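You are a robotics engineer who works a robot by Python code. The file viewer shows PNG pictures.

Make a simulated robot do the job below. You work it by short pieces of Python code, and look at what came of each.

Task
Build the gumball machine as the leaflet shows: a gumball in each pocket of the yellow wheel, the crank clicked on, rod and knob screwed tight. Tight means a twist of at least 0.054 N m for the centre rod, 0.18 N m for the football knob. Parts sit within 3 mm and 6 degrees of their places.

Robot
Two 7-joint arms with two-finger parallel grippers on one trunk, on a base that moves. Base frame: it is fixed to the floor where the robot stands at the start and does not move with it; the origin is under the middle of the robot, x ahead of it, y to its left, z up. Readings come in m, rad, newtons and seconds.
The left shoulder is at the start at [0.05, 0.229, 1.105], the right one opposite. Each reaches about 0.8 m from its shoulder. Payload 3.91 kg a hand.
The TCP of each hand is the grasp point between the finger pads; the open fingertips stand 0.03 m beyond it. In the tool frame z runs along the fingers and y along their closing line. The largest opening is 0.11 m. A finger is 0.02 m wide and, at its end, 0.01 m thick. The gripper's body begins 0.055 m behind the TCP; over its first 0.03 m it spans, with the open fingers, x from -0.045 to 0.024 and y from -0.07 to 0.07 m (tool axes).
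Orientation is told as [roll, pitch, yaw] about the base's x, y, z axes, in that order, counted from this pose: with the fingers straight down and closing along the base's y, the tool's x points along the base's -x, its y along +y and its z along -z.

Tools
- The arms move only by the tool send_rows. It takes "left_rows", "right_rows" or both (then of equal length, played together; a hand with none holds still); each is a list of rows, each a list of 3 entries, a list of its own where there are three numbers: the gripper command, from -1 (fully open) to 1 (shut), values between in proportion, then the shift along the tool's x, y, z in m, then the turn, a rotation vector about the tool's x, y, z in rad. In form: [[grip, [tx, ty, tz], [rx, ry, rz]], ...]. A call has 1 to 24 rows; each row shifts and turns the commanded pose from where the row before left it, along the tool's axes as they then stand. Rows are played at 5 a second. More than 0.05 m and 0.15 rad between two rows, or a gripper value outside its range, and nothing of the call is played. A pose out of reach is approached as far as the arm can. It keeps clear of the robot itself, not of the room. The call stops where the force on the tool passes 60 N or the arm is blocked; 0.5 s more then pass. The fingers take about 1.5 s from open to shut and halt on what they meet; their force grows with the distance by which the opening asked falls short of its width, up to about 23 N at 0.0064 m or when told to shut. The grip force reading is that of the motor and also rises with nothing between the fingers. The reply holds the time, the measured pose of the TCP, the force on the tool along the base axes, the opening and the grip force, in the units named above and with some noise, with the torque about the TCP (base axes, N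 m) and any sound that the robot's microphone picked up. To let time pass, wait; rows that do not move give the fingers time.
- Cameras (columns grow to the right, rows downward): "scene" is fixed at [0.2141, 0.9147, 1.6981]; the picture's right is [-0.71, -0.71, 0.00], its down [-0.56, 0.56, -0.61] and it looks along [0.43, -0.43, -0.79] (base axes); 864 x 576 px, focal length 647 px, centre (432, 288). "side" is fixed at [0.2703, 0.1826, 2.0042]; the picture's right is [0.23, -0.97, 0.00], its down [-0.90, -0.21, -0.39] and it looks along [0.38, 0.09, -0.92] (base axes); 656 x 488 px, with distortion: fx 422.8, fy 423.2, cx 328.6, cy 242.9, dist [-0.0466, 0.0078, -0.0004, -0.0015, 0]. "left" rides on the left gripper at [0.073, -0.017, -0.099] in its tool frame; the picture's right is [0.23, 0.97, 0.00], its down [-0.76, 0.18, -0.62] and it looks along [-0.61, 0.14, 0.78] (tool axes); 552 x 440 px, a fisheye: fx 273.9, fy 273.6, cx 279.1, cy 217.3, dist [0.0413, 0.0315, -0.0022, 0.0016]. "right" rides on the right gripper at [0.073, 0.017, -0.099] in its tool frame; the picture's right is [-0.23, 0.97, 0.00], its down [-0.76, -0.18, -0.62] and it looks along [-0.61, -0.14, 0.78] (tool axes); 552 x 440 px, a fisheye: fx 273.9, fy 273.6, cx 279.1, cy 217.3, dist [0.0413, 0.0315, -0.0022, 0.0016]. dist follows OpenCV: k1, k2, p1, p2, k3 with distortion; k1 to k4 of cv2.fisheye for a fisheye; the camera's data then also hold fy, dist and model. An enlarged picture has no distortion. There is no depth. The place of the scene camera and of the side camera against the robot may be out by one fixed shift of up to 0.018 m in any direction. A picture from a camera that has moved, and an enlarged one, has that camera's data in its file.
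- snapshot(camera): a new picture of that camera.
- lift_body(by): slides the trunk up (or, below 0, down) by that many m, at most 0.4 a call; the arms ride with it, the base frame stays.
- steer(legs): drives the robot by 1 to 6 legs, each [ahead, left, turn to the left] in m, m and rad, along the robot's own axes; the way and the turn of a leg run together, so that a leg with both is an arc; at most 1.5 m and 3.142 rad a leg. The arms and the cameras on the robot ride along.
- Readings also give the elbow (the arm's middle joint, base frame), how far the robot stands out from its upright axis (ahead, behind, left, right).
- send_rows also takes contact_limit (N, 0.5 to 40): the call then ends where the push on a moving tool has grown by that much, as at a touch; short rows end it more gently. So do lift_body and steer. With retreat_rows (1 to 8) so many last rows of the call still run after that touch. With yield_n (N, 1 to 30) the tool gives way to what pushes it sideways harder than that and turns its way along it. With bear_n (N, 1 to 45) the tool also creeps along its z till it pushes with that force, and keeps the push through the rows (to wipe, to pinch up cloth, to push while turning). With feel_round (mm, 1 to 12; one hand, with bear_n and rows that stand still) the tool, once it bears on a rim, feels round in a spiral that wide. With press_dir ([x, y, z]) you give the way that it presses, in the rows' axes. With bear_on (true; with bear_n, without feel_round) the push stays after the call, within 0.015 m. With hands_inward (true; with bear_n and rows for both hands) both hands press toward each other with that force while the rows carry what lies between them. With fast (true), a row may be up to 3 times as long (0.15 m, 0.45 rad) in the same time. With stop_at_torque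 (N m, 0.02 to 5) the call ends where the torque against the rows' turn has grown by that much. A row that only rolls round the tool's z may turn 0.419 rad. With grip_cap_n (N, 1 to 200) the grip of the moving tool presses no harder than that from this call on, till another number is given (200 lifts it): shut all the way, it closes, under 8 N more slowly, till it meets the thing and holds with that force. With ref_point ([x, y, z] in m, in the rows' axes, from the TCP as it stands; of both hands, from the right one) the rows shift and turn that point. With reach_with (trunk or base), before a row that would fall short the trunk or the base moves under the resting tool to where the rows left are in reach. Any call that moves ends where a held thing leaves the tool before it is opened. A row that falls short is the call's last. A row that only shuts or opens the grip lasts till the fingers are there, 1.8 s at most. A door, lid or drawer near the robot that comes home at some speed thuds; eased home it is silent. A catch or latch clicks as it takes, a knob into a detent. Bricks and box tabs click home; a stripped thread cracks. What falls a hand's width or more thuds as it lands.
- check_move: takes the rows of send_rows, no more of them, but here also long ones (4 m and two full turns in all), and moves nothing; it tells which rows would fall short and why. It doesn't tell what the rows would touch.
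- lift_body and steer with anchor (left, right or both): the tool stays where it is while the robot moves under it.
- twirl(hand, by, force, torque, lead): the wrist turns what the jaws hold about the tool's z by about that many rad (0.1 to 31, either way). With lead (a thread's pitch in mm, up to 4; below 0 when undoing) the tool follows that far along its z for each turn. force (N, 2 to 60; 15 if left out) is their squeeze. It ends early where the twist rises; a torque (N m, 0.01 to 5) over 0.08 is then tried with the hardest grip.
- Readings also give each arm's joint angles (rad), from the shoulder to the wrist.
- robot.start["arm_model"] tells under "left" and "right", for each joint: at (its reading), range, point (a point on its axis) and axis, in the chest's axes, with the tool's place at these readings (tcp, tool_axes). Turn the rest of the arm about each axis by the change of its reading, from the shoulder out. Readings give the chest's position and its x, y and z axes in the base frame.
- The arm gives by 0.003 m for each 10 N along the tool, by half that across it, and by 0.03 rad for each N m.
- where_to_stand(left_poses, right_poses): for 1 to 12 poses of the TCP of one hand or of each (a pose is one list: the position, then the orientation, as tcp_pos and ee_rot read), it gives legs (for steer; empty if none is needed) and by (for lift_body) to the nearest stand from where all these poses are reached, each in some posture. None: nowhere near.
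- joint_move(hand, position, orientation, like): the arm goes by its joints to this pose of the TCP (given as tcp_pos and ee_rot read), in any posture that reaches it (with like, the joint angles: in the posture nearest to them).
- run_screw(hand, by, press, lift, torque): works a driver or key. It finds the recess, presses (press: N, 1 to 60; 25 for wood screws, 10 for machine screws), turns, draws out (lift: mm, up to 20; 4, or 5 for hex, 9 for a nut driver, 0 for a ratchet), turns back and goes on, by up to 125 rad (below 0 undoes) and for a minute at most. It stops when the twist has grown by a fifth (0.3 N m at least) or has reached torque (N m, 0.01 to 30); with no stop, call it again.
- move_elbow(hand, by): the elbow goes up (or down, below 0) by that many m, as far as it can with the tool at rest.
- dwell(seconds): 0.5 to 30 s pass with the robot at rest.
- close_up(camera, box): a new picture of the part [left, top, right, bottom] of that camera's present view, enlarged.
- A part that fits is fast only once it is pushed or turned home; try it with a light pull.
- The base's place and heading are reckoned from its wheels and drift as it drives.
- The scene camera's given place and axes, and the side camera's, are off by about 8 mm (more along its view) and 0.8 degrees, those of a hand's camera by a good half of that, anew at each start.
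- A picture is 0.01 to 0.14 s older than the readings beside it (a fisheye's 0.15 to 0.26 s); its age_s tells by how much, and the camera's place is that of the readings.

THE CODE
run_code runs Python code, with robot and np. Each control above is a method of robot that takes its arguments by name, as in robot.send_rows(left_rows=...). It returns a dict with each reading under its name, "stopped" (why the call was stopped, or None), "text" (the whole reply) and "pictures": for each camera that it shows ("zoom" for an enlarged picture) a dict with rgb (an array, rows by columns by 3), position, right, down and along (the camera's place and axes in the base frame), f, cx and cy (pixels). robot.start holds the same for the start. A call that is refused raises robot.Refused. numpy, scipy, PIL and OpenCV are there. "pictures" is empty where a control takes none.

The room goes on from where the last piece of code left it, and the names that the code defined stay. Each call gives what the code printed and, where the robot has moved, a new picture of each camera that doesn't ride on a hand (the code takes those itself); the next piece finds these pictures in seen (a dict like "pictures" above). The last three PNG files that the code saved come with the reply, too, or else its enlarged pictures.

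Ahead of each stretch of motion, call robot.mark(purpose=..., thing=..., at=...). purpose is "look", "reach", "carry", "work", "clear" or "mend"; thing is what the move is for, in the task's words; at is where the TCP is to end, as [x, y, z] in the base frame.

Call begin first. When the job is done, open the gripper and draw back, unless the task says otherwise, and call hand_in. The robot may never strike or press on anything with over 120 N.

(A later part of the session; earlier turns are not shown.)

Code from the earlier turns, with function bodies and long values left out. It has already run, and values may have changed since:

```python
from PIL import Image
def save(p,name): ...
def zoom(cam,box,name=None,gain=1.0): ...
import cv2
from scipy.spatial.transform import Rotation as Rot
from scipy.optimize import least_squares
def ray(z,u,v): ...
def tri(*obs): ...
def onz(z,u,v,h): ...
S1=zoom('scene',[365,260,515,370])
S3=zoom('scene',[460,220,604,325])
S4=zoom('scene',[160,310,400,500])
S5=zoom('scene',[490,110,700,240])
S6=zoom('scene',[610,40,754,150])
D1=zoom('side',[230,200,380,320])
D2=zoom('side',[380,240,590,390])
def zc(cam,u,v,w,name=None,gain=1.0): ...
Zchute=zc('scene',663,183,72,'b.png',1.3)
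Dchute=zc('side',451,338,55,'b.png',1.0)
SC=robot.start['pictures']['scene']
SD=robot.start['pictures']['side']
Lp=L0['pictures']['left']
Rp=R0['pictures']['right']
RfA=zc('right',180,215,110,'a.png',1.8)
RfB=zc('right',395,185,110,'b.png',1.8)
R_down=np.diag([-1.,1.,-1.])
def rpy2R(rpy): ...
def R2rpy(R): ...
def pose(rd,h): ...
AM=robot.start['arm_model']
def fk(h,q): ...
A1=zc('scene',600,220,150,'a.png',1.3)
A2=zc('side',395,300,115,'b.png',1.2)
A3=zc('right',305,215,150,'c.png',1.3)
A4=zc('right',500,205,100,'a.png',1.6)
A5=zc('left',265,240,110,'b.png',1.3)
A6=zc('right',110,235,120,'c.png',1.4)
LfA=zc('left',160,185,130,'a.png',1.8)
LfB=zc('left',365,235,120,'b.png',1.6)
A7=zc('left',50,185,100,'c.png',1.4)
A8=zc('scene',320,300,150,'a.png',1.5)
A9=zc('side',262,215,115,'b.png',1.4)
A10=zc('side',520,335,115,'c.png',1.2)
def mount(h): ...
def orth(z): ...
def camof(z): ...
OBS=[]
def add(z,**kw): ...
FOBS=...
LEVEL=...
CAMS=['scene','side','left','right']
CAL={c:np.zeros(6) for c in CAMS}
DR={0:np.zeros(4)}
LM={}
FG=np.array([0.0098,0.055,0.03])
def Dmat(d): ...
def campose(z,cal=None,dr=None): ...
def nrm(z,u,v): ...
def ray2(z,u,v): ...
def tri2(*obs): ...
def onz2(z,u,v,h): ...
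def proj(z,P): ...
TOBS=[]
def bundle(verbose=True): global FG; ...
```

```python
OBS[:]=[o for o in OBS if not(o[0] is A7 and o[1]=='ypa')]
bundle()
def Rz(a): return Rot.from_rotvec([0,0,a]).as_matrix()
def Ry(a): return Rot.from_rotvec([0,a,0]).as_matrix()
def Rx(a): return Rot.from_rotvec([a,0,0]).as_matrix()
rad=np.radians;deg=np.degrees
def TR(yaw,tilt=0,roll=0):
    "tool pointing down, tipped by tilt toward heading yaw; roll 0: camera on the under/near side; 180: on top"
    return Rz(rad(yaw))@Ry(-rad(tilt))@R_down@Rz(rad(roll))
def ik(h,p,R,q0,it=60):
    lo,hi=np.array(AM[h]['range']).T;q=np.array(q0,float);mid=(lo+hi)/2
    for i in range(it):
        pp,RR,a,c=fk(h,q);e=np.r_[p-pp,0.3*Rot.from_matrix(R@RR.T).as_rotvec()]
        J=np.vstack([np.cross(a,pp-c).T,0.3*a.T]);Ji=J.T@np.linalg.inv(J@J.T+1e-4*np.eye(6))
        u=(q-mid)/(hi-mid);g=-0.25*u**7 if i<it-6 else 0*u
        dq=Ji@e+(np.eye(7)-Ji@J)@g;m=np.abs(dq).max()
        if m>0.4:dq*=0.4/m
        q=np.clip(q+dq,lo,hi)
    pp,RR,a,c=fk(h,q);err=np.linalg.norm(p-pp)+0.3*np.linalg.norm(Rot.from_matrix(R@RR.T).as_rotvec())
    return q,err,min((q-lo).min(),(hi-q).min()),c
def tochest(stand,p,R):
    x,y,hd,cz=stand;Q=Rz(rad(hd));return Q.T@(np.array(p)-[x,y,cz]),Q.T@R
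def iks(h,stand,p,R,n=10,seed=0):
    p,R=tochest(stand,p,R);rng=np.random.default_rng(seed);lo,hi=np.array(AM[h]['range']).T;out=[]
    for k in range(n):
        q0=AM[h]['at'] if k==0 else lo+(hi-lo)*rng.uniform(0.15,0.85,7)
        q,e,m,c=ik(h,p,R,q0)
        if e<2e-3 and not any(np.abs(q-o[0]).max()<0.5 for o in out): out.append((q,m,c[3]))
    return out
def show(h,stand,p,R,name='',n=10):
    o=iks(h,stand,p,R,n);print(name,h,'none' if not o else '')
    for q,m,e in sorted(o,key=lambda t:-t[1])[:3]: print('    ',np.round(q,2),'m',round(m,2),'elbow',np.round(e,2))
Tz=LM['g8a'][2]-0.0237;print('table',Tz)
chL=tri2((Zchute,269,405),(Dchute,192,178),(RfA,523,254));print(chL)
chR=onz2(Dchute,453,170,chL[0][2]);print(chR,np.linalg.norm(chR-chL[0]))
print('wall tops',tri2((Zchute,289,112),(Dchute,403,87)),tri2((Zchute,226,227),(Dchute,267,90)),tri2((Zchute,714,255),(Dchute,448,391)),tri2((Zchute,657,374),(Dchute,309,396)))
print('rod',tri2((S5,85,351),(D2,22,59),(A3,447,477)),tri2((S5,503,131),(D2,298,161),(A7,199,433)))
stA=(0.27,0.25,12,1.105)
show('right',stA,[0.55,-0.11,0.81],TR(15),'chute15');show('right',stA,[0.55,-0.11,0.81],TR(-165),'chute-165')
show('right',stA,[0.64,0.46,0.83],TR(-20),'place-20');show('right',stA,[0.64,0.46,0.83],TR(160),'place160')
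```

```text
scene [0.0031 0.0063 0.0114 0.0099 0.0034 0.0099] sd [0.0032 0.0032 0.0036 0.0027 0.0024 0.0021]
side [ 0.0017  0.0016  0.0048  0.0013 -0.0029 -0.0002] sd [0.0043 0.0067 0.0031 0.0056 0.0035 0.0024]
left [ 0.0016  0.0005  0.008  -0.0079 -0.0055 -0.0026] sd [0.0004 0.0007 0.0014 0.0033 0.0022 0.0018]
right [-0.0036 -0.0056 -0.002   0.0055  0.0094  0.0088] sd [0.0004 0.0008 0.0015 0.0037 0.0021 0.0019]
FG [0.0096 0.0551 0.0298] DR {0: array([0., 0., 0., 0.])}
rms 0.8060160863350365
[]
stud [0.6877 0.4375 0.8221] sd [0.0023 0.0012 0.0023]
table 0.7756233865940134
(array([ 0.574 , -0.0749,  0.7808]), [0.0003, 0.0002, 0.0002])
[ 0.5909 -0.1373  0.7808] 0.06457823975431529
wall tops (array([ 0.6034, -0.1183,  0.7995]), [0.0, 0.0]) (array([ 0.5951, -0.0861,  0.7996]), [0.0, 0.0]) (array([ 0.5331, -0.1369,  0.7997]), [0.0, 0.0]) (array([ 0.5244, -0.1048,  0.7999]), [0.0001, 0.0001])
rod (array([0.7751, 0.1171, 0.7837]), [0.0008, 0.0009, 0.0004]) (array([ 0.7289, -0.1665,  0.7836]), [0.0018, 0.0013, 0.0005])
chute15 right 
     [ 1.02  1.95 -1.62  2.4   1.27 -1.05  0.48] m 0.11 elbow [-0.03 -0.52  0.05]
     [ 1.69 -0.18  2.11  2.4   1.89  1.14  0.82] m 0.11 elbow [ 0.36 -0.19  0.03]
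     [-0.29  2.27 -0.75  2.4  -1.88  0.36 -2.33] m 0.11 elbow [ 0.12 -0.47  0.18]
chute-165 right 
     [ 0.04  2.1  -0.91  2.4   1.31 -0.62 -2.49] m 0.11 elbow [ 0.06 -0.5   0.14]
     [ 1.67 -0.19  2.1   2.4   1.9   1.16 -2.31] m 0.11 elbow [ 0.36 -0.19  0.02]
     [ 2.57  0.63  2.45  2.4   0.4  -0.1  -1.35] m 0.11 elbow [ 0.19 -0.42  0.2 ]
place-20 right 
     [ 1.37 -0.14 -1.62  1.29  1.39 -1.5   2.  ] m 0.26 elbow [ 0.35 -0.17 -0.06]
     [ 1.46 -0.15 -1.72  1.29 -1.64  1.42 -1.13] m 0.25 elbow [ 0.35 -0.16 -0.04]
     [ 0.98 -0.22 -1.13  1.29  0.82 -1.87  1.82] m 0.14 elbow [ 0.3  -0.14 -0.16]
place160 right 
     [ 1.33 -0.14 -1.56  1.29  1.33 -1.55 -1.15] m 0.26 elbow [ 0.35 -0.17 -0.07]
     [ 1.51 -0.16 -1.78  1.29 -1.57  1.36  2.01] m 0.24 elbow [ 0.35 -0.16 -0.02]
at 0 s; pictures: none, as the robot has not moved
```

```python
def follow(h,stand,poses,q0,n=8,pr=True):
    q=np.array(q0,float);out=[]
    for i,(p,R) in enumerate(poses):
        if i==0: seq=[(p,R)]
        else:
            p0,R0_=poses[i-1];rv=Rot.from_matrix(R0_.T@R).as_rotvec()
            seq=[(np.array(p0)+(np.array(p)-np.array(p0))*t,R0_@Rot.from_rotvec(rv*t).as_matrix()) for t in np.linspace(0,1,n+1)[1:]]
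        em=0;mm=9
        for pp,RR in seq:
            q,e,m,c=ik(h,*tochest(stand,pp,RR),q,it=12);em=max(em,e);mm=min(mm,m)
        el=Rz(rad(stand[2]))@c[3]+[stand[0],stand[1],stand[3]]
        if pr: print(i,np.round(q,2),'err',round(em,3),'m',round(mm,2),'elbow',np.round(el,2))
        out.append((em,mm))
    return q,out
def cur_in(h,stand,q):
    p,R,_,_=fk(h,q);Q=Rz(rad(stand[2]));return Q@p+[stand[0],stand[1],stand[3]],Q@R
for st in [(0.27,0.25,12,1.16),(0.27,0.28,0,1.16)]:
    print(st)
    q0=AM['right']['at']
    for y1,y2,ym in [(15,160,85),(-165,-20,-90)]:
        print(y1)
        follow('right',st,[cur_in('right',st,q0),([0.6,0.1,1.0],TR(y1/2)),([0.565,-0.11,0.81],TR(y1)),([0.6,0.15,0.95],TR(ym)),([0.64,0.46,0.83],TR(y2)),([0.7,0.2,0.97],TR((y2-99)/2)),([0.752,-0.025,0.81],TR(-99)),([0.70,0.1,1.0],TR(70,45,180)),([0.688,0.437,0.96],TR(53,90,180))],q0)
```

```text
(0.27, 0.25, 12, 1.16)
15
0 [ 1.81  0.11 -1.46  1.51 -1.34  1.72 -1.72] err 0.0 m 0.29 elbow [0.66 0.08 1.23]
1 [ 1.9   1.12 -1.79  2.45 -1.42  1.51 -1.75] err 0.0 m 0.06 elbow [ 0.57 -0.2   1.2 ]
2 [ 0.98  1.79 -1.73  2.27 -2.    0.94 -2.58] err 0.005 m 0.0 elbow [ 0.39 -0.27  1.18]
3 [ 1.49  0.92 -1.57  2.39 -1.65  1.56 -2.94] err 0.0 m 0.02 elbow [ 0.61 -0.15  1.14]
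4 [ 1.45 -0.19 -1.91  1.23 -1.57  1.24 -3.  ] err 0.386 m 0.0 elbow [0.64 0.18 1.12]
5 [ 1.73  0.7  -1.75  1.97 -1.49  1.45 -2.22] err 0.292 m 0.0 elbow [ 0.65 -0.09  1.19]
6 [ 1.24  1.19 -1.67  1.75 -1.78  1.19 -0.6 ] err 0.0 m 0.52 elbow [ 0.55 -0.21  1.11]
7 [ 1.24  1.52 -1.33  2.26 -1.36  0.76 -0.39] err 0.0 m 0.25 elbow [ 0.46 -0.26  1.15]
8 [-0.08 -0.25 -0.51  1.93 -2.72  0.5  -0.63] err 0.0 m 0.03 elbow [0.34 0.12 0.86]
-165
0 [ 1.81  0.11 -1.46  1.51 -1.34  1.72 -1.72] err 0.0 m 0.29 elbow [0.66 0.08 1.23]
1 [ 1.94  1.12 -1.84  2.45 -1.42  1.49 -0.18] err 0.0 m 0.06 elbow [ 0.56 -0.2   1.21]
2 [ 1.05  1.79 -1.79  2.27 -2.01  0.96  0.56] err 0.005 m 0.0 elbow [ 0.39 -0.27  1.18]
3 [ 1.44  0.92 -1.52  2.39 -1.66  1.59  0.11] err 0.0 m 0.02 elbow [ 0.61 -0.15  1.13]
4 [ 1.35 -0.17 -1.77  1.22 -1.73  1.35 -1.16] err 0.0 m 0.21 elbow [0.64 0.17 1.09]
5 [ 1.7   0.71 -1.72  1.97 -1.51  1.47 -0.64] err 0.0 m 0.35 elbow [ 0.65 -0.09  1.19]
6 [ 1.25  1.19 -1.68  1.75 -1.77  1.19 -0.6 ] err 0.0 m 0.52 elbow [ 0.55 -0.21  1.12]
7 [ 1.25  1.52 -1.34  2.26 -1.36  0.76 -0.39] err 0.0 m 0.25 elbow [ 0.46 -0.26  1.15]
8 [-0.08 -0.25 -0.51  1.93 -2.72  0.5  -0.63] err 0.0 m 0.03 elbow [0.34 0.12 0.86]
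(0.27, 0.28, 0, 1.16)
15
0 [ 1.81  0.11 -1.46  1.51 -1.34  1.72 -1.72] err 0.0 m 0.29 elbow [0.62 0.04 1.23]
1 [ 1.88  0.93 -1.79  2.3  -1.42  1.47 -1.93] err 0.0 m 0.21 elbow [ 0.51 -0.19  1.22]
2 [ 1.17  1.53 -1.75  2.12 -1.91  1.09 -2.73] err 0.0 m 0.16 elbow [ 0.35 -0.26  1.14]
3 [ 1.66  0.75 -1.74  2.26 -1.59  1.44 -3.  ] err 0.036 m 0.0 elbow [ 0.56 -0.15  1.18]
4 [ 1.42 -0.35 -1.9   1.13 -1.58  1.26 -3.  ] err 0.429 m 0.0 elbow [0.6  0.18 1.11]
5 [ 1.71  0.5  -1.73  1.81 -1.48  1.45 -2.38] err 0.336 m 0.0 elbow [ 0.6  -0.08  1.19]
6 [ 1.3   0.91 -1.69  1.53 -1.73  1.23 -0.75] err 0.0 m 0.59 elbow [ 0.52 -0.18  1.1 ]
7 [ 1.27  1.23 -1.31  2.08 -1.32  0.88 -0.51] err 0.0 m 0.43 elbow [ 0.44 -0.23  1.13]
8 [ 0.06 -0.14 -0.7   1.85 -2.66  0.48 -0.5 ] err 0.0 m 0.15 elbow [0.35 0.11 0.86]
-165
0 [ 1.81  0.11 -1.46  1.51 -1.34  1.72 -1.72] err 0.0 m 0.29 elbow [0.62 0.04 1.23]
1 [ 1.92  0.93 -1.84  2.3  -1.4   1.44 -0.37] err 0.0 m 0.21 elbow [ 0.51 -0.19  1.22]
2 [ 1.15  1.53 -1.73  2.12 -1.91  1.09  0.41] err 0.0 m 0.16 elbow [ 0.35 -0.26  1.14]
3 [ 1.54  0.76 -1.61  2.26 -1.63  1.54 -0.07] err 0.0 m 0.18 elbow [ 0.56 -0.15  1.15]
4 [ 1.31 -0.33 -1.76  1.12 -1.75  1.37 -1.3 ] err 0.0 m 0.07 elbow [0.6  0.17 1.08]
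5 [ 1.69  0.5  -1.72  1.81 -1.49  1.46 -0.81] err 0.0 m 0.2 elbow [ 0.6  -0.08  1.19]
6 [ 1.31  0.91 -1.7   1.53 -1.73  1.23 -0.75] err 0.0 m 0.58 elbow [ 0.52 -0.18  1.1 ]
7 [ 1.27  1.23 -1.32  2.08 -1.31  0.88 -0.51] err 0.0 m 0.43 elbow [ 0.44 -0.23  1.13]
8 [ 0.06 -0.14 -0.7   1.85 -2.66  0.48 -0.5 ] err 0.0 m 0.15 elbow [0.35 0.11 0.86]
at 0 s; pictures: none, as the robot has not moved
```

```python
for st in [(0.27,0.27,8,1.18)]:
    print(st)
    qr=[1.25,1.19,-1.68,1.75,-1.77,1.19,-0.6]
    for az,tl in [(81,90),(70,75),(90,75)]:
        print('rod',az,tl)
        follow('right',st,[([0.752,-0.025,0.81],TR(81,tl-90,180)),([0.70,0.15,1.0],TR((81+az)/2,tl-45,180)),([0.688,0.437,0.95],TR(az,tl,180))],qr)
    print('left top');follow('left',st,[cur_in('left',st,AM['left']['at']),([0.688,0.437,1.15],TR(0)),([0.688,0.437,1.07],TR(0))],AM['left']['at'])
    print('housing L');follow('left',st,[([0.688,0.437,1.15],TR(0)),([0.74,0.27,0.84],TR(-13,45)),([0.72,0.35,1.18],TR(-13,45)),([0.67,0.445,1.18],TR(-20,45)),([0.67,0.445,0.855],TR(-20,45))],AM['left']['at'])
    print('housing R');follow('right',st,[([0.7,0.3,1.0],TR(0)),([0.74,0.27,0.84],TR(-13,45)),([0.72,0.35,1.18],TR(-13,45)),([0.67,0.445,1.18],TR(-20,45)),([0.67,0.445,0.855],TR(-20,45))],AM['right']['at'])
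```

```text
(0.27, 0.27, 8, 1.18)
rod 81 90
0 [ 1.2   1.1  -1.66  1.64 -1.78  1.17 -0.68] err 0.0 m 0.84 elbow [ 0.53 -0.19  1.12]
1 [ 1.19  1.26 -1.31  2.12 -1.32  0.85 -0.58] err 0.0 m 0.39 elbow [ 0.5  -0.22  1.14]
2 [ 0.57  0.38 -1.07  1.7  -1.26  0.25 -1.19] err 0.0 m 0.38 elbow [ 0.53 -0.02  0.94]
rod 70 75
0 [ 1.25  0.97 -1.73  1.62 -1.93  1.38 -0.53] err 0.0 m 0.62 elbow [ 0.56 -0.17  1.12]
1 [ 1.35  1.16 -1.37  2.15 -1.54  1.1  -0.22] err 0.0 m 0.36 elbow [ 0.53 -0.2   1.15]
2 [ 0.55  0.33 -1.03  1.88 -2.57  0.54  0.09] err 0.0 m 0.29 elbow [ 0.53 -0.01  0.93]
rod 90 75
0 [ 1.25  0.97 -1.73  1.62 -1.93  1.38 -0.53] err 0.0 m 0.62 elbow [ 0.56 -0.17  1.12]
1 [ 1.35  1.14 -1.37  2.09 -1.43  1.14 -0.46] err 0.0 m 0.43 elbow [ 0.53 -0.2   1.15]
2 [ 0.9   0.44 -1.3   1.7  -1.44  0.38 -0.77] err 0.0 m 0.43 elbow [ 0.59 -0.03  1.  ]
left top
0 [ 0.35  2.03 -0.    2.02  2.12 -1.7   0.4 ] err 0.0 m 0.31 elbow [0.22 0.78 1.32]
1 [-0.92  2.57  1.24  1.69  2.12 -1.52  0.93] err 0.043 m 0.0 elbow [0.48 0.69 1.34]
2 [-1.04  2.57  1.16  1.79  2.   -1.36  0.99] err 0.039 m 0.0 elbow [0.5  0.69 1.31]
housing L
0 [-0.84  2.57  1.13  1.69  2.19 -1.46  0.89] err 0.058 m 0.0 elbow [0.47 0.68 1.35]
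1 [-1.15  2.57  0.86  2.07  0.34 -1.19  2.23] err 0.501 m 0.0 elbow [0.51 0.69 1.28]
2 [-0.9   2.57  1.33  2.05  1.37 -1.11  1.32] err 0.421 m 0.0 elbow [0.48 0.68 1.34]
3 [-0.61  2.28  1.05  2.29  1.53 -0.88  1.  ] err 0.027 m 0.0 elbow [0.39 0.74 1.35]
4 [-1.15  2.57  0.49  2.21 -0.06 -0.86  2.21] err 0.152 m 0.0 elbow [0.51 0.7  1.27]
housing R
0 [ 1.56  0.36 -1.52  1.72 -1.58  1.62 -1.64] err 0.0 m 0.39 elbow [0.66 0.   1.18]
1 [ 1.47  0.18 -2.16  1.79 -2.5   1.48 -0.84] err 0.0 m 0.37 elbow [0.66 0.05 1.14]
2 [ 2.27  0.05 -1.82  1.72 -1.63  1.58 -1.2 ] err 0.0 m 0.43 elbow [0.59 0.09 1.38]
3 [ 2.31 -0.32 -1.8   1.36 -1.47  1.68 -1.11] err 0.0 m 0.08 elbow [0.55 0.2  1.37]
4 [ 1.35 -0.39 -2.02  1.25 -2.28  1.67 -0.84] err 0.0 m 0.01 elbow [0.6  0.22 1.11]
at 0 s; pictures: none, as the robot has not moved
```

```python
st=(0.27,0.27,8,1.18)
show('left',st,[0.688,0.437,1.07],TR(0),'top',16)
show('left',st,[0.74,0.27,0.84],TR(-13,45),'hous pick',16)
show('left',st,[0.67,0.445,1.18],TR(-20,45),'hous high',16)
show('left',st,[0.67,0.445,0.855],TR(-20,45),'hous place',16)
show('left',st,[0.60,0.47,0.85],TR(-20,90,180),'coin',16)
show('left',st,[0.60,0.47,0.85],TR(-20,90,0),'coin cam down',16)
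st=(0.20,0.30,0,1.15)
show('left',st,[0.60,0.47,0.85],TR(-20,90,180),'coin',16)
show('left',(0.33,0.37,-10,1.1),[0.90,0.765,0.83],TR(-20,0,180),'coin pick',16)
```

```text
top left 
     [ 1.96  0.56 -1.8   1.79  1.89 -1.49  1.04] m 0.52 elbow [0.3  0.38 0.1 ]
     [ 1.91  0.57 -1.74  1.79 -1.29  1.53 -2.09] m 0.48 elbow [0.31 0.38 0.09]
hous pick left 
     [ 0.81  0.22 -1.41  1.7   0.14 -1.24  1.13] m 0.62 elbow [ 0.27  0.28 -0.21]
     [ 0.33 -0.01 -0.86  1.7  -0.15 -1.24  0.56] m 0.39 elbow [ 0.16  0.21 -0.29]
     [ 1.39  0.12 -2.06  1.7  -2.73  1.08 -1.37] m 0.13 elbow [ 0.35  0.25 -0.06]
hous high left 
     [ 2.17  0.94 -1.69  2.29  1.45 -1.12  0.98] m 0.23 elbow [0.22 0.47 0.11]
     [ 1.67  0.89 -1.13  2.29  1.33 -1.44  0.92] m 0.23 elbow [0.26 0.46 0.03]
     [-0.57  2.29  1.    2.29  1.55 -0.85  1.01] m 0.23 elbow [0.18 0.45 0.18]
hous place left 
     [ 0.76  0.9  -1.39  2.17  0.26 -0.96  1.01] m 0.34 elbow [ 0.2   0.46 -0.15]
     [-0.06  0.26 -0.33  2.17  0.26 -1.23 -0.02] m 0.34 elbow [ 0.05  0.3  -0.3 ]
     [ 0.54  0.85 -1.13  2.17 -2.86  1.   -2.31] m 0.0 elbow [ 0.17  0.45 -0.18]
coin left 
     [-0.59  0.13 -0.04  2.02  2.   -0.42  1.2 ] m 0.49 elbow [-0.11  0.27 -0.27]
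     [ 0.45  1.02 -1.64  2.02 -1.51 -0.99 -0.91] m 0.49 elbow [ 0.13  0.48 -0.16]
     [-0.59  0.21 -0.1   2.02 -1.    0.35 -2.05] m 0.49 elbow [-0.1   0.29 -0.26]
coin cam down left 
     [ 0.34  1.02 -1.51  2.02  1.59  0.93 -0.92] m 0.49 elbow [ 0.11  0.48 -0.17]
     [ 0.39  1.02 -1.56  2.02 -1.53 -0.95  2.23] m 0.49 elbow [ 0.12  0.48 -0.17]
     [-0.59  0.17 -0.07  2.02 -1.08  0.38  1.15] m 0.49 elbow [-0.1   0.28 -0.26]
coin left 
     [-0.47  0.27 -0.15  2.07  1.89 -0.09  1.41] m 0.44 elbow [-0.07  0.31 -0.28]
     [ 0.56  1.03 -1.61  2.07 -1.29 -1.03 -1.02] m 0.44 elbow [ 0.14  0.48 -0.15]
     [ 0.07  0.96 -1.03  2.07 -1.39 -0.76 -1.11] m 0.44 elbow [ 0.07  0.47 -0.19]
coin pick left 
     [ 1.38  1.13 -1.56  1.24 -1.6   1.4  -0.06] m 0.61 elbow [ 0.2   0.5  -0.03]
     [ 1.01  1.08 -0.97  1.24 -1.84  1.57 -0.09] m 0.43 elbow [ 0.19  0.49 -0.08]
     [ 1.59 -0.06  1.87  1.24  1.45  1.29 -1.34] m 0.34 elbow [ 0.36  0.23 -0.  ]
at 0 s; pictures: none, as the robot has not moved
```

```python
STAND=0;LAST=dict(robot.start);CMD={};GR={'left':-1.0,'right':-1.0}
def g_of(w): return float(np.clip(1-2*w/0.11,-1,1))
def sync(r,hands=('left','right')):
    for h in hands: CMD[h]=pose(r,h)
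def brief(r,hands=('left','right')):
    print('t',r.get('time_s'),'stopped:',r['stopped'])
    for h in hands:
        p,R=pose(r,h);s=''
        if h in CMD: s=' dcmd mm %s rot %s'%(np.round((p-CMD[h][0])*1000,1),np.round(Rot.from_matrix(R@CMD[h][1].T).as_rotvec(),3))
        print(' ',h,'W',np.round(toW(p),4),'F',r[h+'_wrist_force'],'T',r[h+'_wrist_torque'],'open',r[h+'_opening'],'gf',r[h+'_grip_force'],s);print('     q',r[h+'_joint angles'],'elb',r[h+'_elbow'])
    known=('time_s','left_','right_','trunk travel','robot x','stands out','chest ')
    ex=[l for l in r['text'].split('\n') if not l.startswith(known)]
    if ex: print('  TEXT:',' | '.join(ex))
def toW(p):
    Q,t=Dmat(DR[STAND]);return Q@np.array(p)+t
def toB(p,R):
    Q,t=Dmat(DR[STAND]);return Q.T@(np.array(p,float)-t),Q.T@R
def cmdW(h):
    Q,t=Dmat(DR[STAND]);return Q@CMD[h][0]+t,Q@CMD[h][1]
def measW(h,r=None):
    Q,t=Dmat(DR[STAND]);p,R=pose(r or LAST,h);return Q@p+t,Q@R
def drive(x,y,hd):
    global STAND,LAST
    x0,y0,h0=LAST['robot x, y, heading'];x0,y0=LAST['chest position'][:2]
    h0=np.arctan2(LAST['chest axes'][0][1],LAST['chest axes'][0][0])
    th=rad(hd)-h0;d=Rz(h0)[:2,:2].T@np.array([x-x0,y-y0])
    V=np.eye(2) if abs(th)<1e-4 else np.array([[np.sin(th),-(1-np.cos(th))],[1-np.cos(th),np.sin(th)]])/th
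    a,l=np.linalg.solve(V,d);r=robot.steer(legs=[[float(a),float(l),float(th)]])
    DR[STAND+1]=DR[STAND].copy();STAND+=1;LAST=r;sync(r);return r
sync(robot.start)
robot.mark(purpose='reach',thing='chute',at=[0.565,-0.11,0.81])
r=drive(0.27,0.27,8);print(r['text'])
```

```text
time_s: 3.0
left_tcp_pos: [0.5056, 0.7051, 1.0984]
left_ee_rot: [0.001, -0.001, 0.136]
left_wrist_force: [-0.6, 1.2, -0.7]
left_wrist_torque: [-0.03, 0.02, 0.03]
left_opening: 0.1099
left_grip_force: 0.1
left_joint angles: [0.328, 1.887, 0.11, 2.021, 2.051, -1.824, 0.476]
left_elbow: [0.2286, 0.7859, 1.2064]
right_tcp_pos: [0.6634, 0.362, 1.0385]
right_ee_rot: [0.002, -0.001, 0.136]
right_wrist_force: [-0.1, 0.3, 0.3]
right_wrist_torque: [-0.02, -0.01, -0.03]
right_opening: 0.11
right_grip_force: 0.1
right_joint angles: [1.649, 0.08, -1.269, 1.506, -1.51, 1.883, -1.693]
right_elbow: [0.6491, 0.0771, 1.133]
trunk travel left (down, up): [-0.325, 0.178]
robot x, y, heading: [0.262, 0.2581, 0.138]
stands out: [0.459, 0.295, 0.593, 0.295]
chest position: [0.2598, 0.262, 1.1053]
chest axes: [[0.9908, 0.1352, -0.0001], [-0.1352, 0.9908, -0.0001], [0.0001, 0.0002, 1.0]]
at 3 s; pictures: scene, side
```

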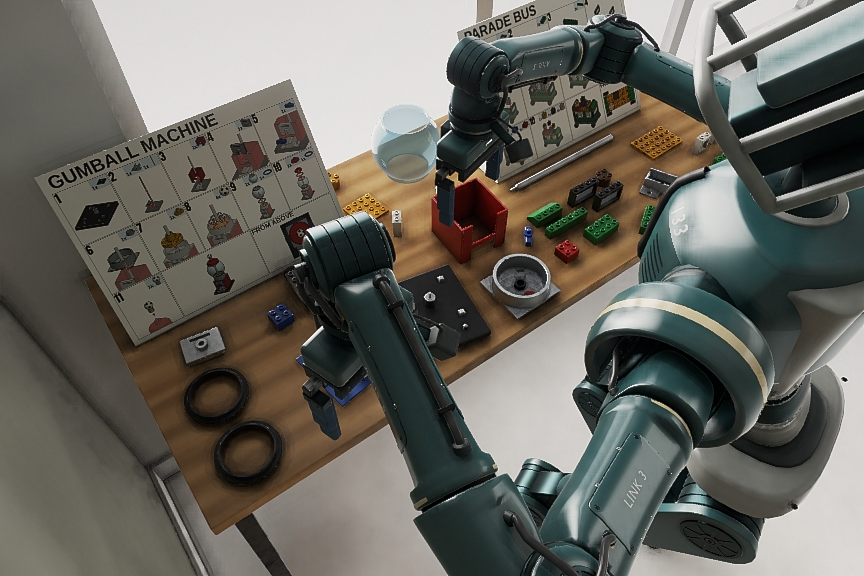

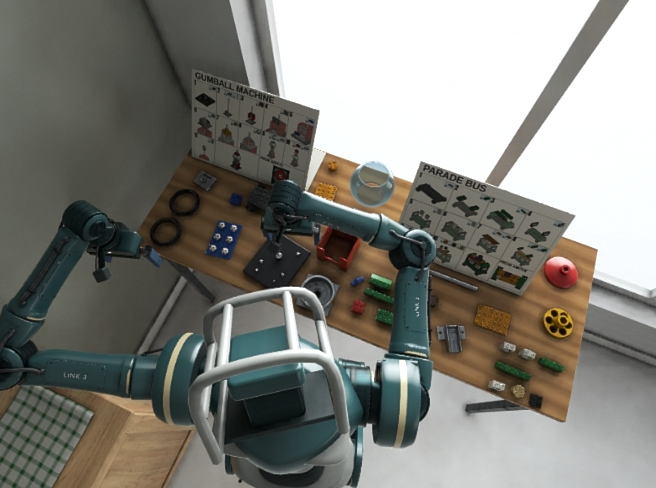

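```python
from PIL import ImageDraw
_zoom0=zoom
def zoom(cam,box,name=None,gain=1.0):
    z=_zoom0(cam,box,name,gain)
    if cam in('left','right'): z['cam']=cam;z['stand']=STAND;z['open']=LAST[cam+'_opening']
    return z
def snap(cam):
    z=robot.snapshot(camera=cam)['pictures'][cam]
    if cam in('left','right'): z['cam']=cam;z['stand']=STAND
    return z
def zat(cam,P,size,name=None,gain=1.3):
    "enlarge round world point P, about size m wide"
    z={'scene':SC,'side':SD}.get(cam) or snap(cam)
    u,v=proj(z,P)[0];d=np.linalg.norm(campose(z)[0]-P);w=size/d*z['f']
    W,H={'scene':(864,576),'side':(656,488),'left':(552,440),'right':(552,440)}[cam]
    if cam in('left','right'):
        w=min(w,400);l=int(np.clip(u-w/2,0,W-w));t=int(np.clip(v-w/2,0,H-w));return zoom(cam,[l,t,l+int(w),t+int(w)],name,gain)
    return zc(cam,u,v,w,name,gain)
def draw(z,name,pts=None,curves=None,gain=1.3,sc=1):
    im=(255*(z['rgb']/255.)**(1/gain)).astype(np.uint8);im=Image.fromarray(im)
    if sc!=1: im=im.resize((int(im.width*sc),int(im.height*sc)),Image.LANCZOS)
    d=ImageDraw.Draw(im)
    for k,P in (pts or {}).items():
        u,v=(proj(z,P)[0]+.5)*sc-.5
        if 0<u<im.width and 0<v<im.height: d.line([u-4,v,u+4,v],fill=(255,0,255));d.line([u,v-4,u,v+4],fill=(255,0,255));d.text((u+5,v+3),k,fill=(0,255,255))
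    for C in curves or []:
        for u,v in (proj(z,C)+.5)*sc-.5: d.point([(round(u),round(v))],fill=(255,0,255))
    im.save(name)
B1=zat('right',np.array([0.68,0.44,0.79]),0.2);draw(B1,'a.png',LM)
B2=zat('left',np.array([0.70,0.62,0.79]),0.25);draw(B2,'b.png',LM)
B3=zat('right',np.array([0.64,0.15,0.79]),0.22);draw(B3,'c.png',LM)
```

```text
at 3 s; pictures: a.png, b.png, c.png
```

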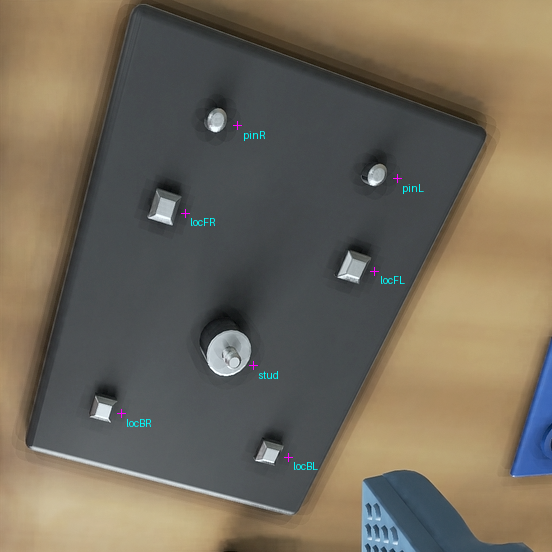

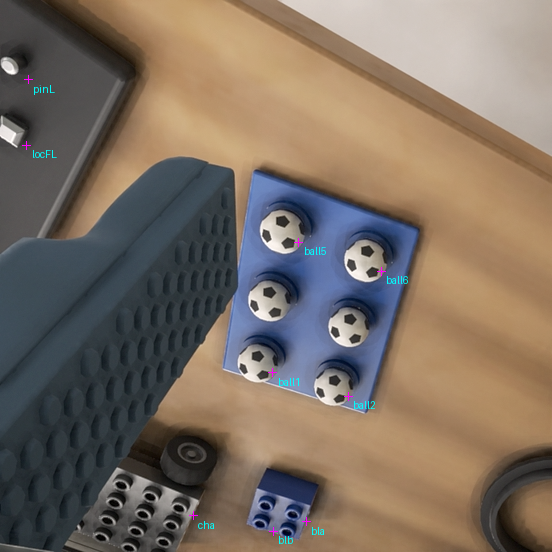

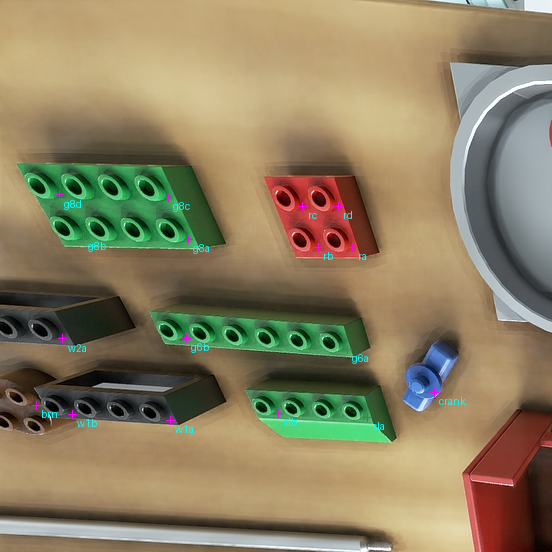

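```python
add(B1,pinR=(217,120),pinL=(377,175),locFR=(165,208),locFL=(355,267),locBR=(103,409),locBL=(270,453),stud=(234,362))
add(B2,ball5=(282,231),ball6=(366,260),ball1=(258,363),ball2=(334,386),pinL=(9,66),bla=(290,511),blb=(261,523),cha=(179,507))
add(B3,g8d=(37,185),g8c=(147,187),g8b=(62,228),g8a=(168,229),rc=(283,197),rd=(319,197),rb=(300,239),ra=(335,239),g6b=(167,330),g6a=(329,341),slb=(261,406),sla=(352,409),w2a=(41,329),w1a=(150,411),w1b=(53,406),crank=(416,385))
vn=bundle();print(vn)
for a,b,n in [('g6a','g6b',5),('cha','chb',9),('k6a','k6b',5),('ypa','ypc',5),('g8a','g8b',3)]: print(np.linalg.norm(LM[a]-LM[b])/n)
for k in ['stud','pinL','pinR','locBL','locBR','locFL','locFR','chL','crank','hop','wheel','g8a','ball1','ypa']: print(k,LM[k])
```

```text
scene [0.0021 0.0065 0.0131 0.0099 0.0047 0.009 ] sd [0.0029 0.0028 0.0026 0.0025 0.0021 0.002 ]
side [ 0.0019 -0.0017  0.0055 -0.0017 -0.0031 -0.0005] sd [0.0041 0.0059 0.0025 0.0047 0.0033 0.0023]
left [ 0.0017  0.0004  0.008  -0.0087 -0.0062 -0.0028] sd [0.0004 0.0007 0.0014 0.0025 0.002  0.0016]
right [-0.0036 -0.0055 -0.0021  0.006   0.0095  0.008 ] sd [0.0003 0.0007 0.0015 0.0027 0.0019 0.0018]
FG [0.0096 0.0552 0.0298] DR {0: array([0., 0., 0., 0.]), 1: array([0.0024, 0.008 , 0.0003, 0.0054])}
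rms 0.8339695434948109
[]
stud [0.6875 0.4375 0.822 ] sd [0.0019 0.0011 0.002 ]
[[ 0.0002 -0.     -0.0002  0.      0.0001  0.0003]
 [-0.0002 -0.     -0.0002  0.0004  0.0001  0.0001]
 [-0.0001 -0.      0.0001 -0.      0.0001 -0.0004]
 [ 0.0001  0.      0.0003 -0.0005 -0.0002  0.0001]]
0.01606617191707221
0.016054771864866757
0.016096390040535428
0.016053679783702916
0.016112990802259166
stud [0.6875 0.4375 0.822 ]
pinL [0.6318 0.4922 0.7989]
pinR [0.6096 0.4321 0.7989]
locBL [0.7392 0.4616 0.7961]
locBR [0.7111 0.3855 0.7961]
locFL [0.6634 0.4895 0.7962]
locFR [0.6357 0.4137 0.7961]
chL [ 0.5743 -0.0748  0.7808]
crank [0.671  0.1907 0.8015]
hop [0.6033 0.2967 0.7981]
wheel [ 0.6814 -0.41    0.8161]
g8a [0.5923 0.1047 0.7992]
ball1 [0.7502 0.6067 0.791 ]
ypa [ 0.6784 -0.1835  0.7865]
at 3 s; pictures: none, as the robot has not moved
```

```python
from scipy.ndimage import uniform_filter1d
def plan(h,wps,v=0.046,w=0.145,sm=3,start=None,g0=None,nmin=0):
    "wps: (p,R[,grip[,speed]]) in the world frame -> list of (p,R,g) in the reckoned frame, one a row"
    p0,R0_=start or CMD[h];g=GR[h] if g0 is None else g0
    K=[(p0,R0_,g)];T=[0.]
    for wp in wps:
        p,R=toB(wp[0],wp[1]);g=wp[2] if len(wp)>2 and wp[2] is not None else g;vv=wp[3] if len(wp)>3 else v
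        a=np.linalg.norm(Rot.from_matrix(K[-1][1].T@R).as_rotvec())
        T.append(T[-1]+max(np.linalg.norm(p-K[-1][0])/vv,a/(w*min(1,2.5*vv/v)),1e-3));K.append((p,R,g))
    n=max(int(np.ceil(T[-1]-1e-6)),1,nmin-(sm-1));T=np.array(T)*n/T[-1];s=max(sm-1,0);N=20
    from scipy.spatial.transform import Slerp
    t=np.clip(np.arange(-s*N,(n+s)*N+1)/N,0,T[-1]);P=np.stack([np.interp(t,T,[k[0][i] for k in K]) for i in range(3)],1)
    Q=Slerp(T,Rot.from_matrix([k[1] for k in K]))(t).as_quat();G=np.interp(t,T,[k[2] for k in K])
    for i in range(1,len(Q)):
        if Q[i]@Q[i-1]<0:Q[i]*=-1
    if s: P=uniform_filter1d(P,s*N+1,axis=0,mode='nearest');Q=uniform_filter1d(Q,s*N+1,axis=0,mode='nearest')
    idx=[s*N//2+N*k for k in range(1,n+s+1)]
    out=[(P[i],Rot.from_quat(Q[i]).as_matrix(),float(G[i])) for i in idx];out[-1]=K[-1]
    return out
def torows(h,seq,start=None):
    p0,R0_=start or CMD[h];rows=[]
    for p,R,g in seq:
        rows.append([float(g),(R0_.T@(p-p0)).tolist(),Rot.from_matrix(R0_.T@R).as_rotvec().tolist()]);p0,R0_=p,R
    return rows
def pad(seqs):
    n=max(len(s) for s in seqs.values());return {h:s+[s[-1]]*(n-len(s)) for h,s in seqs.items()},n
def check(**seqs):
    seqs,n=pad(seqs);k=int(np.ceil(n/24));sub={h:(s[k-1::k]+([s[-1]] if n%k else [])) for h,s in seqs.items()}
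    r=robot.check_move(**{h+'_rows':torows(h,s) for h,s in sub.items()});print(n,'rows:',r['text']);return r
def run(seqs,quiet=False,**kw):
    global LAST
    seqs,n=pad(seqs);k=int(np.ceil(n/24));m=int(np.ceil(n/k))
    for i in range(0,n,m):
        r=robot.send_rows(**{h+'_rows':torows(h,s[i:i+m]) for h,s in seqs.items()},**kw);LAST=r
        for h,s in seqs.items(): e=s[i:i+m][-1];CMD[h]=(e[0],e[1]);GR[h]=e[2]
        if r['stopped']: break
    if not quiet or r['stopped']: brief(r,list(seqs))
    if r['stopped'] or 'bear_n' in kw or 'yield_n' in kw: sync(r,list(seqs))
    return r
def go(h,*wps,v=0.046,sm=3,quiet=False,**kw): return run({h:plan(h,wps,v=v,sm=sm)},quiet=quiet,**kw)
def grip(h,g,n=1,**kw): return run({h:[(CMD[h][0],CMD[h][1],g)]*n},**kw)
def mark(p,t,at): robot.mark(purpose=p,thing=t,at=[float(x) for x in toB(at,np.eye(3))[0]])
chR=onz2(Dchute,453,170,LM['chL'][2]);chM=(LM['chL']+chR)/2
w=[tri2((Zchute,289,112),(Dchute,403,87))[0],tri2((Zchute,226,227),(Dchute,267,90))[0],tri2((Zchute,714,255),(Dchute,448,391))[0],tri2((Zchute,657,374),(Dchute,309,396))[0]]
d=(w[0]+w[1]-w[2]-w[3]);chyaw=deg(np.arctan2(d[1],d[0]));print(chM,chyaw,w)
chG=chM-0.024*Rz(rad(chyaw))[:,0];chG[2]=0.815
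sq=plan('right',[(chG+[0,0,0.055],TR(chyaw-180),g_of(0.06))],w=0.148)
check(right=sq)
```

```text
[ 0.5826 -0.106   0.7808] 14.888220741370267 [array([ 0.6034, -0.1183,  0.7994]), array([ 0.595 , -0.0861,  0.7996]), array([ 0.5331, -0.137 ,  0.7997]), array([ 0.5244, -0.1049,  0.7999])]
23 rows: every row is in reach
at 3 s; pictures: scene, side
```

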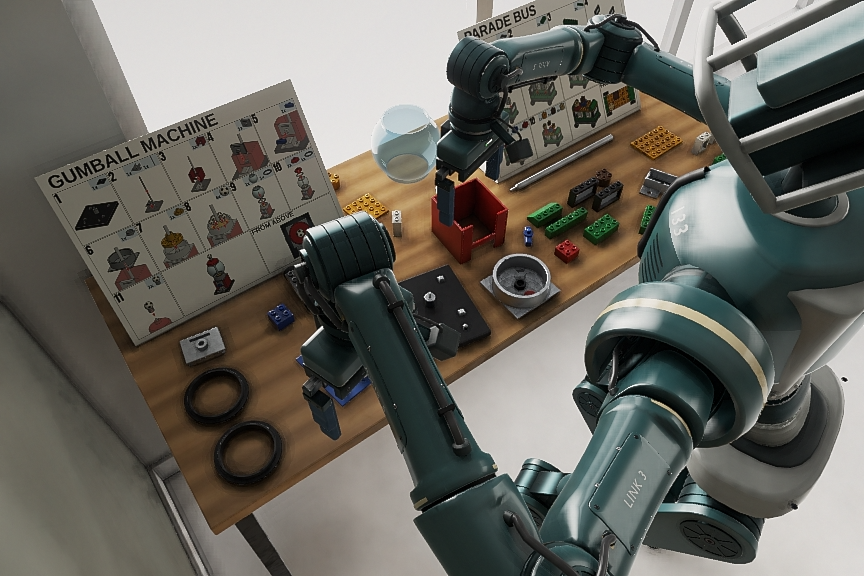

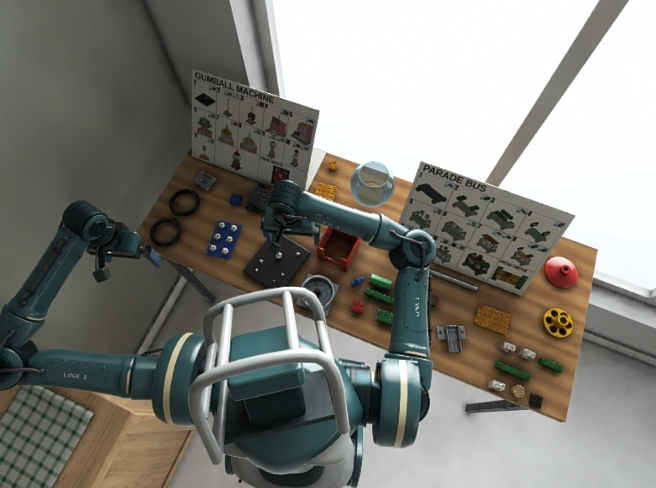

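```python
mark('reach','chute',chG)
r=run({'right':sq})
B4=zat('right',chM,0.13);draw(B4,'a.png',dict(LM,chR=chR,w0=w[0],w1=w[1],w2=w[2],w3=w[3]),sc=1.5)
```

```text
t 7.9 stopped: None
  right W [ 0.561  -0.112   0.8708] F [0.2, 0.0, -0.1] T [0.0, 0.0, 0.04] open 0.0598 gf 0.0  dcmd mm [1.6 0.2 0.8] rot [ 0.001  0.001 -0.002]
     q [1.45, 1.913, -1.649, 2.358, -1.677, 1.408, 0.337] elb [0.298, -0.2643, 1.1117]
  TEXT: right joints allow a turn about the tool's z of: [2.618, -3.316]
at 8 s; pictures: scene, side, a.png
```

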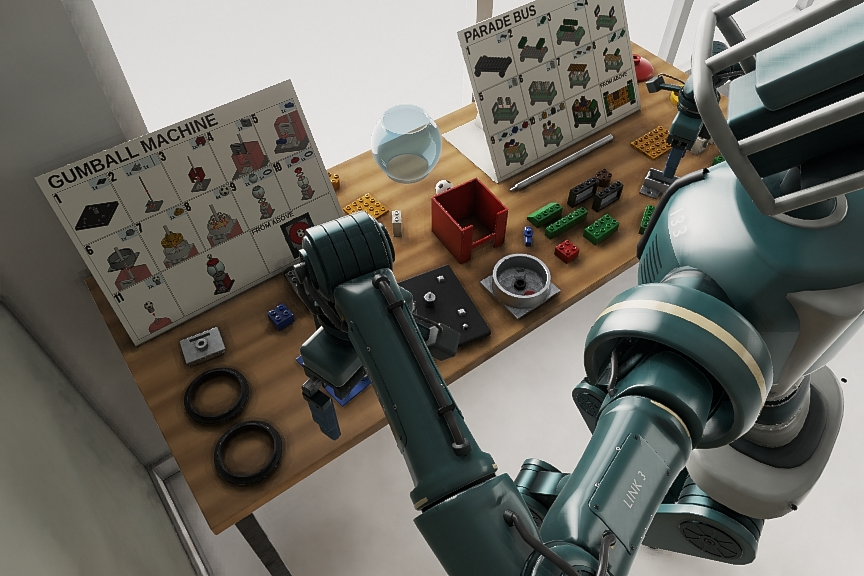

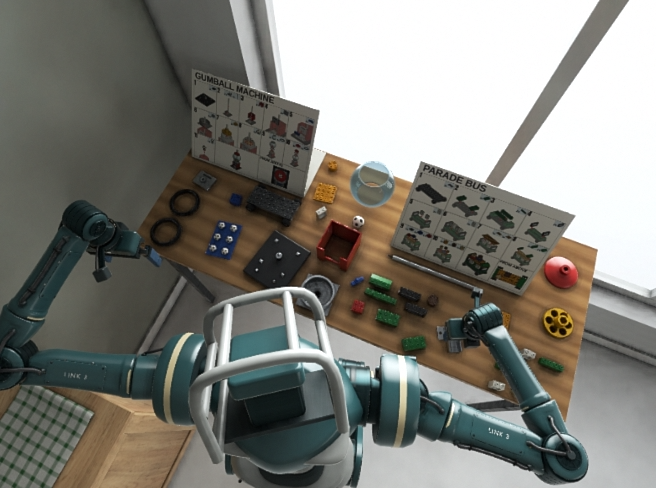

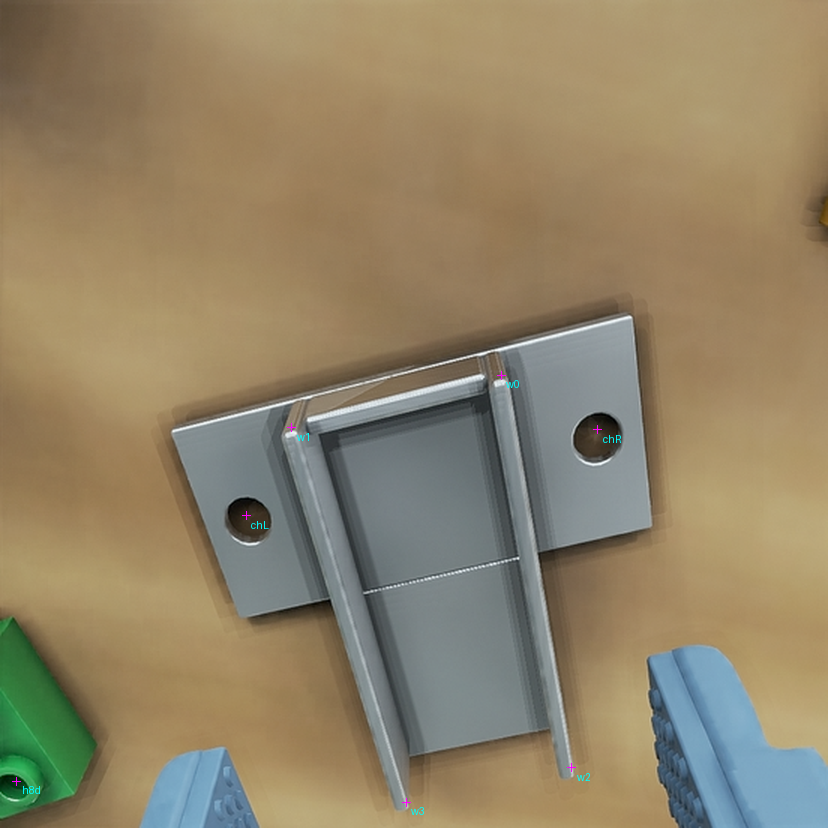

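```python
def us(uv,sc=1.5): return ((uv[0]+.5)/sc-.5,(uv[1]+.5)/sc-.5)
add(B4,chL=us((248,520)),chR=us((597,438)),h8d=us((14,785)));add(Dchute,chR=(453,170),chL=(192,178));add(Zchute,chL=(269,405))
bundle()
chM=(LM['chL']+LM['chR'])/2;d=LM['chL']-LM['chR'];chyaw=deg(np.arctan2(d[1],d[0]))-90;print(chM,chyaw,np.linalg.norm(d))
chG=chM-0.024*Rz(rad(chyaw))[:,0];chG[2]=0.8155
s=plan('right',[(chG,TR(chyaw-180),g_of(0.055))],v=0.015)
s+=[(s[-1][0],s[-1][1],1.0)]
r=run({'right':s})
B5=zat('right',chM,0.12,'a.png')
```

```text
scene [0.0026 0.0073 0.0136 0.0108 0.0046 0.0091] sd [0.0025 0.0026 0.0022 0.0024 0.0019 0.0018]
side [ 0.0009 -0.0021  0.0054 -0.002  -0.0023 -0.0008] sd [0.0038 0.0057 0.0017 0.0046 0.0031 0.002 ]
left [ 0.0017  0.0004  0.0078 -0.0087 -0.0067 -0.0028] sd [0.0004 0.0007 0.0012 0.0025 0.0019 0.0015]
right [-0.0035 -0.0055 -0.0023  0.006   0.0092  0.0079] sd [0.0003 0.0006 0.0012 0.0026 0.0017 0.0016]
FG [0.0096 0.0552 0.0298] DR {0: array([0., 0., 0., 0.]), 1: array([0.0024, 0.0079, 0.0002, 0.0058])}
rms 0.842182379687354
[]
stud [0.6872 0.4373 0.8223] sd [0.0015 0.0009 0.0015]
[ 0.5821 -0.1061  0.7818] 14.827226981298352 0.06403495581102382
t 10.1 stopped: None
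  right W [ 0.56   -0.1121  0.8169] F [-0.2, -0.5, 0.3] T [0.02, -0.03, -0.01] open 0.0353 gf 23.2  dcmd mm [1.1 0.2 1.4] rot [-0.006 -0.001 -0.002]
     q [1.405, 1.857, -1.829, 2.311, -1.833, 1.237, 0.379] elb [0.3136, -0.2706, 1.1124]
  TEXT: right joints allow a turn about the tool's z of: [2.618, -3.316]
at 10 s; pictures: scene, side, a.png
```

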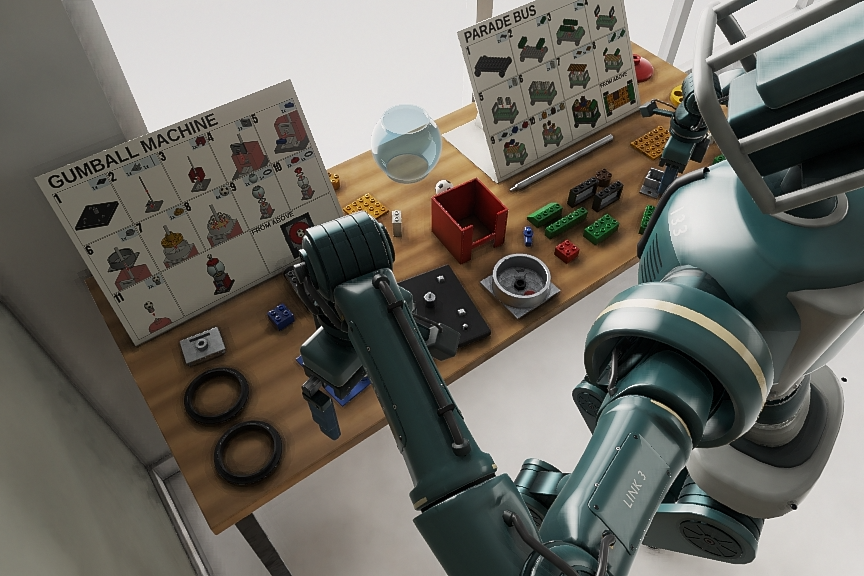

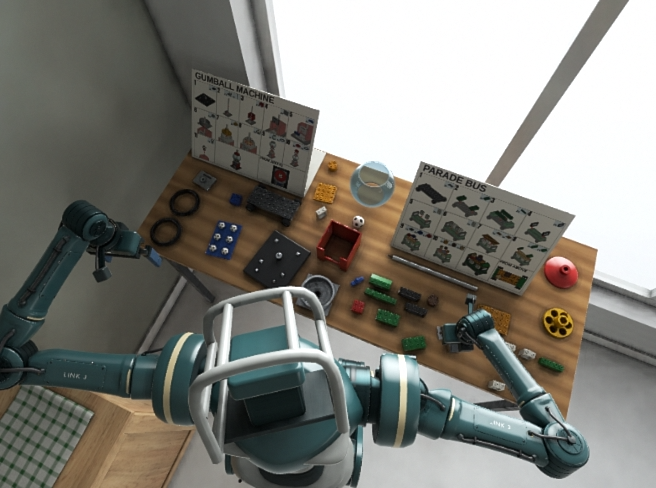

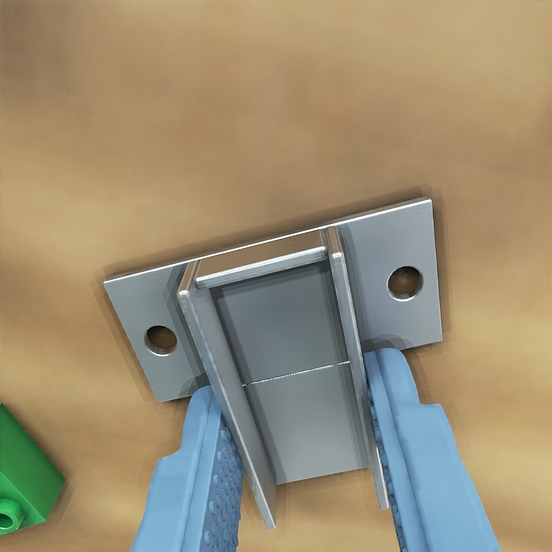

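```python
def camT(h):
    mp,mR=mount(h);return mp+mR@CAL[h][:3],mR@Rot.from_rotvec(CAL[h][3:]).as_matrix()
def rayT(z,u,v):
    p,R=camT(z['cam']);d=R@nrm(z,u,v);return p,d/np.linalg.norm(d)
def toolW(z):
    "tool pose in the world that belongs to this hand picture"
    pc,Rc=campose(z);p,R=camT(z['cam']);Rt=Rc@R.T;return pc-Rt@p,Rt
def onT(z,u,v,ax,val):
    o,d=rayT(z,u,v);return o+d*(val-o[ax])/d[ax]
for zz in (0.033,0.035):
    a=onT(B5,160,340,2,zz);b=onT(B5,405,283,2,zz);print(a,b,np.linalg.norm(a-b))
pt,Rt=toolW(B5);print(pt,Rt.T@(LM['chL']-pt),Rt.T@(LM['chR']-pt))
def mframe():
    d=(LM['locBL']-LM['locBR']+LM['locFL']-LM['locFR']+LM['pinL']-LM['pinR']);e=(LM['locBL']-LM['locFL']+LM['locBR']-LM['locFR'])
    y=(3*(deg(np.arctan2(d[1],d[0]))-90)+2*deg(np.arctan2(e[1],e[0])))/5
    c=(LM['locBL']+LM['locBR']+LM['locFL']+LM['locFR'])/4;return np.array([c[0],c[1],0]),y
MC,MY=mframe();print(MC,MY,LM['stud'])
def M(x,y,z): return MC+Rz(rad(MY))@np.array([x,y,0.])+[0,0,z]
def inM(P): return Rz(-rad(MY))@(np.array(P)-MC)
for k in ['pinL','pinR','locFL','locBR','stud']: print(k,inM(LM[k]))
hT=(onT(B5,160,340,2,0.034)+onT(B5,405,283,2,0.034))/2
pinM=(LM['pinL']+LM['pinR'])/2
Rp_=TR(MY);pp=pinM+[0,0,0.014]-Rp_@hT
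print(pp)
sq=plan('right',[(chG+[0,0,0.04],TR(chyaw-180),1,0.025),([0.575,-0.03,0.90],TR(-140)),([0.62,0.36,0.90],TR(-40)),(pp+[0,0,0.03],Rp_),(pp,Rp_,1,0.02)],w=0.148)
rr=robot.check_move(right_rows=torows('right',sq[1::2]));print(len(sq),rr['text'])
```

```text
[ 0.0242 -0.0319  0.033 ] [0.0246 0.0314 0.033 ] 0.06335167035900385
[ 0.0233 -0.0326  0.035 ] [0.0237 0.0317 0.035 ] 0.06432316092983768
[ 0.5593 -0.1116  0.8171] [ 0.0234 -0.0318  0.0359] [0.0236 0.0322 0.0346]
[0.6871 0.4373 0.    ] -20.24828509283473 [0.6872 0.4373 0.8223]
pinL [-0.071   0.032   0.7993]
pinR [-0.071  -0.032   0.7993]
locFL [-0.0405  0.0404  0.7966]
locBR [ 0.0403 -0.0406  0.7965]
stud [ 0.0002 -0.      0.8223]
[0.6431 0.454  0.8473]
23 every row is in reach
at 10 s; pictures: scene, side
```

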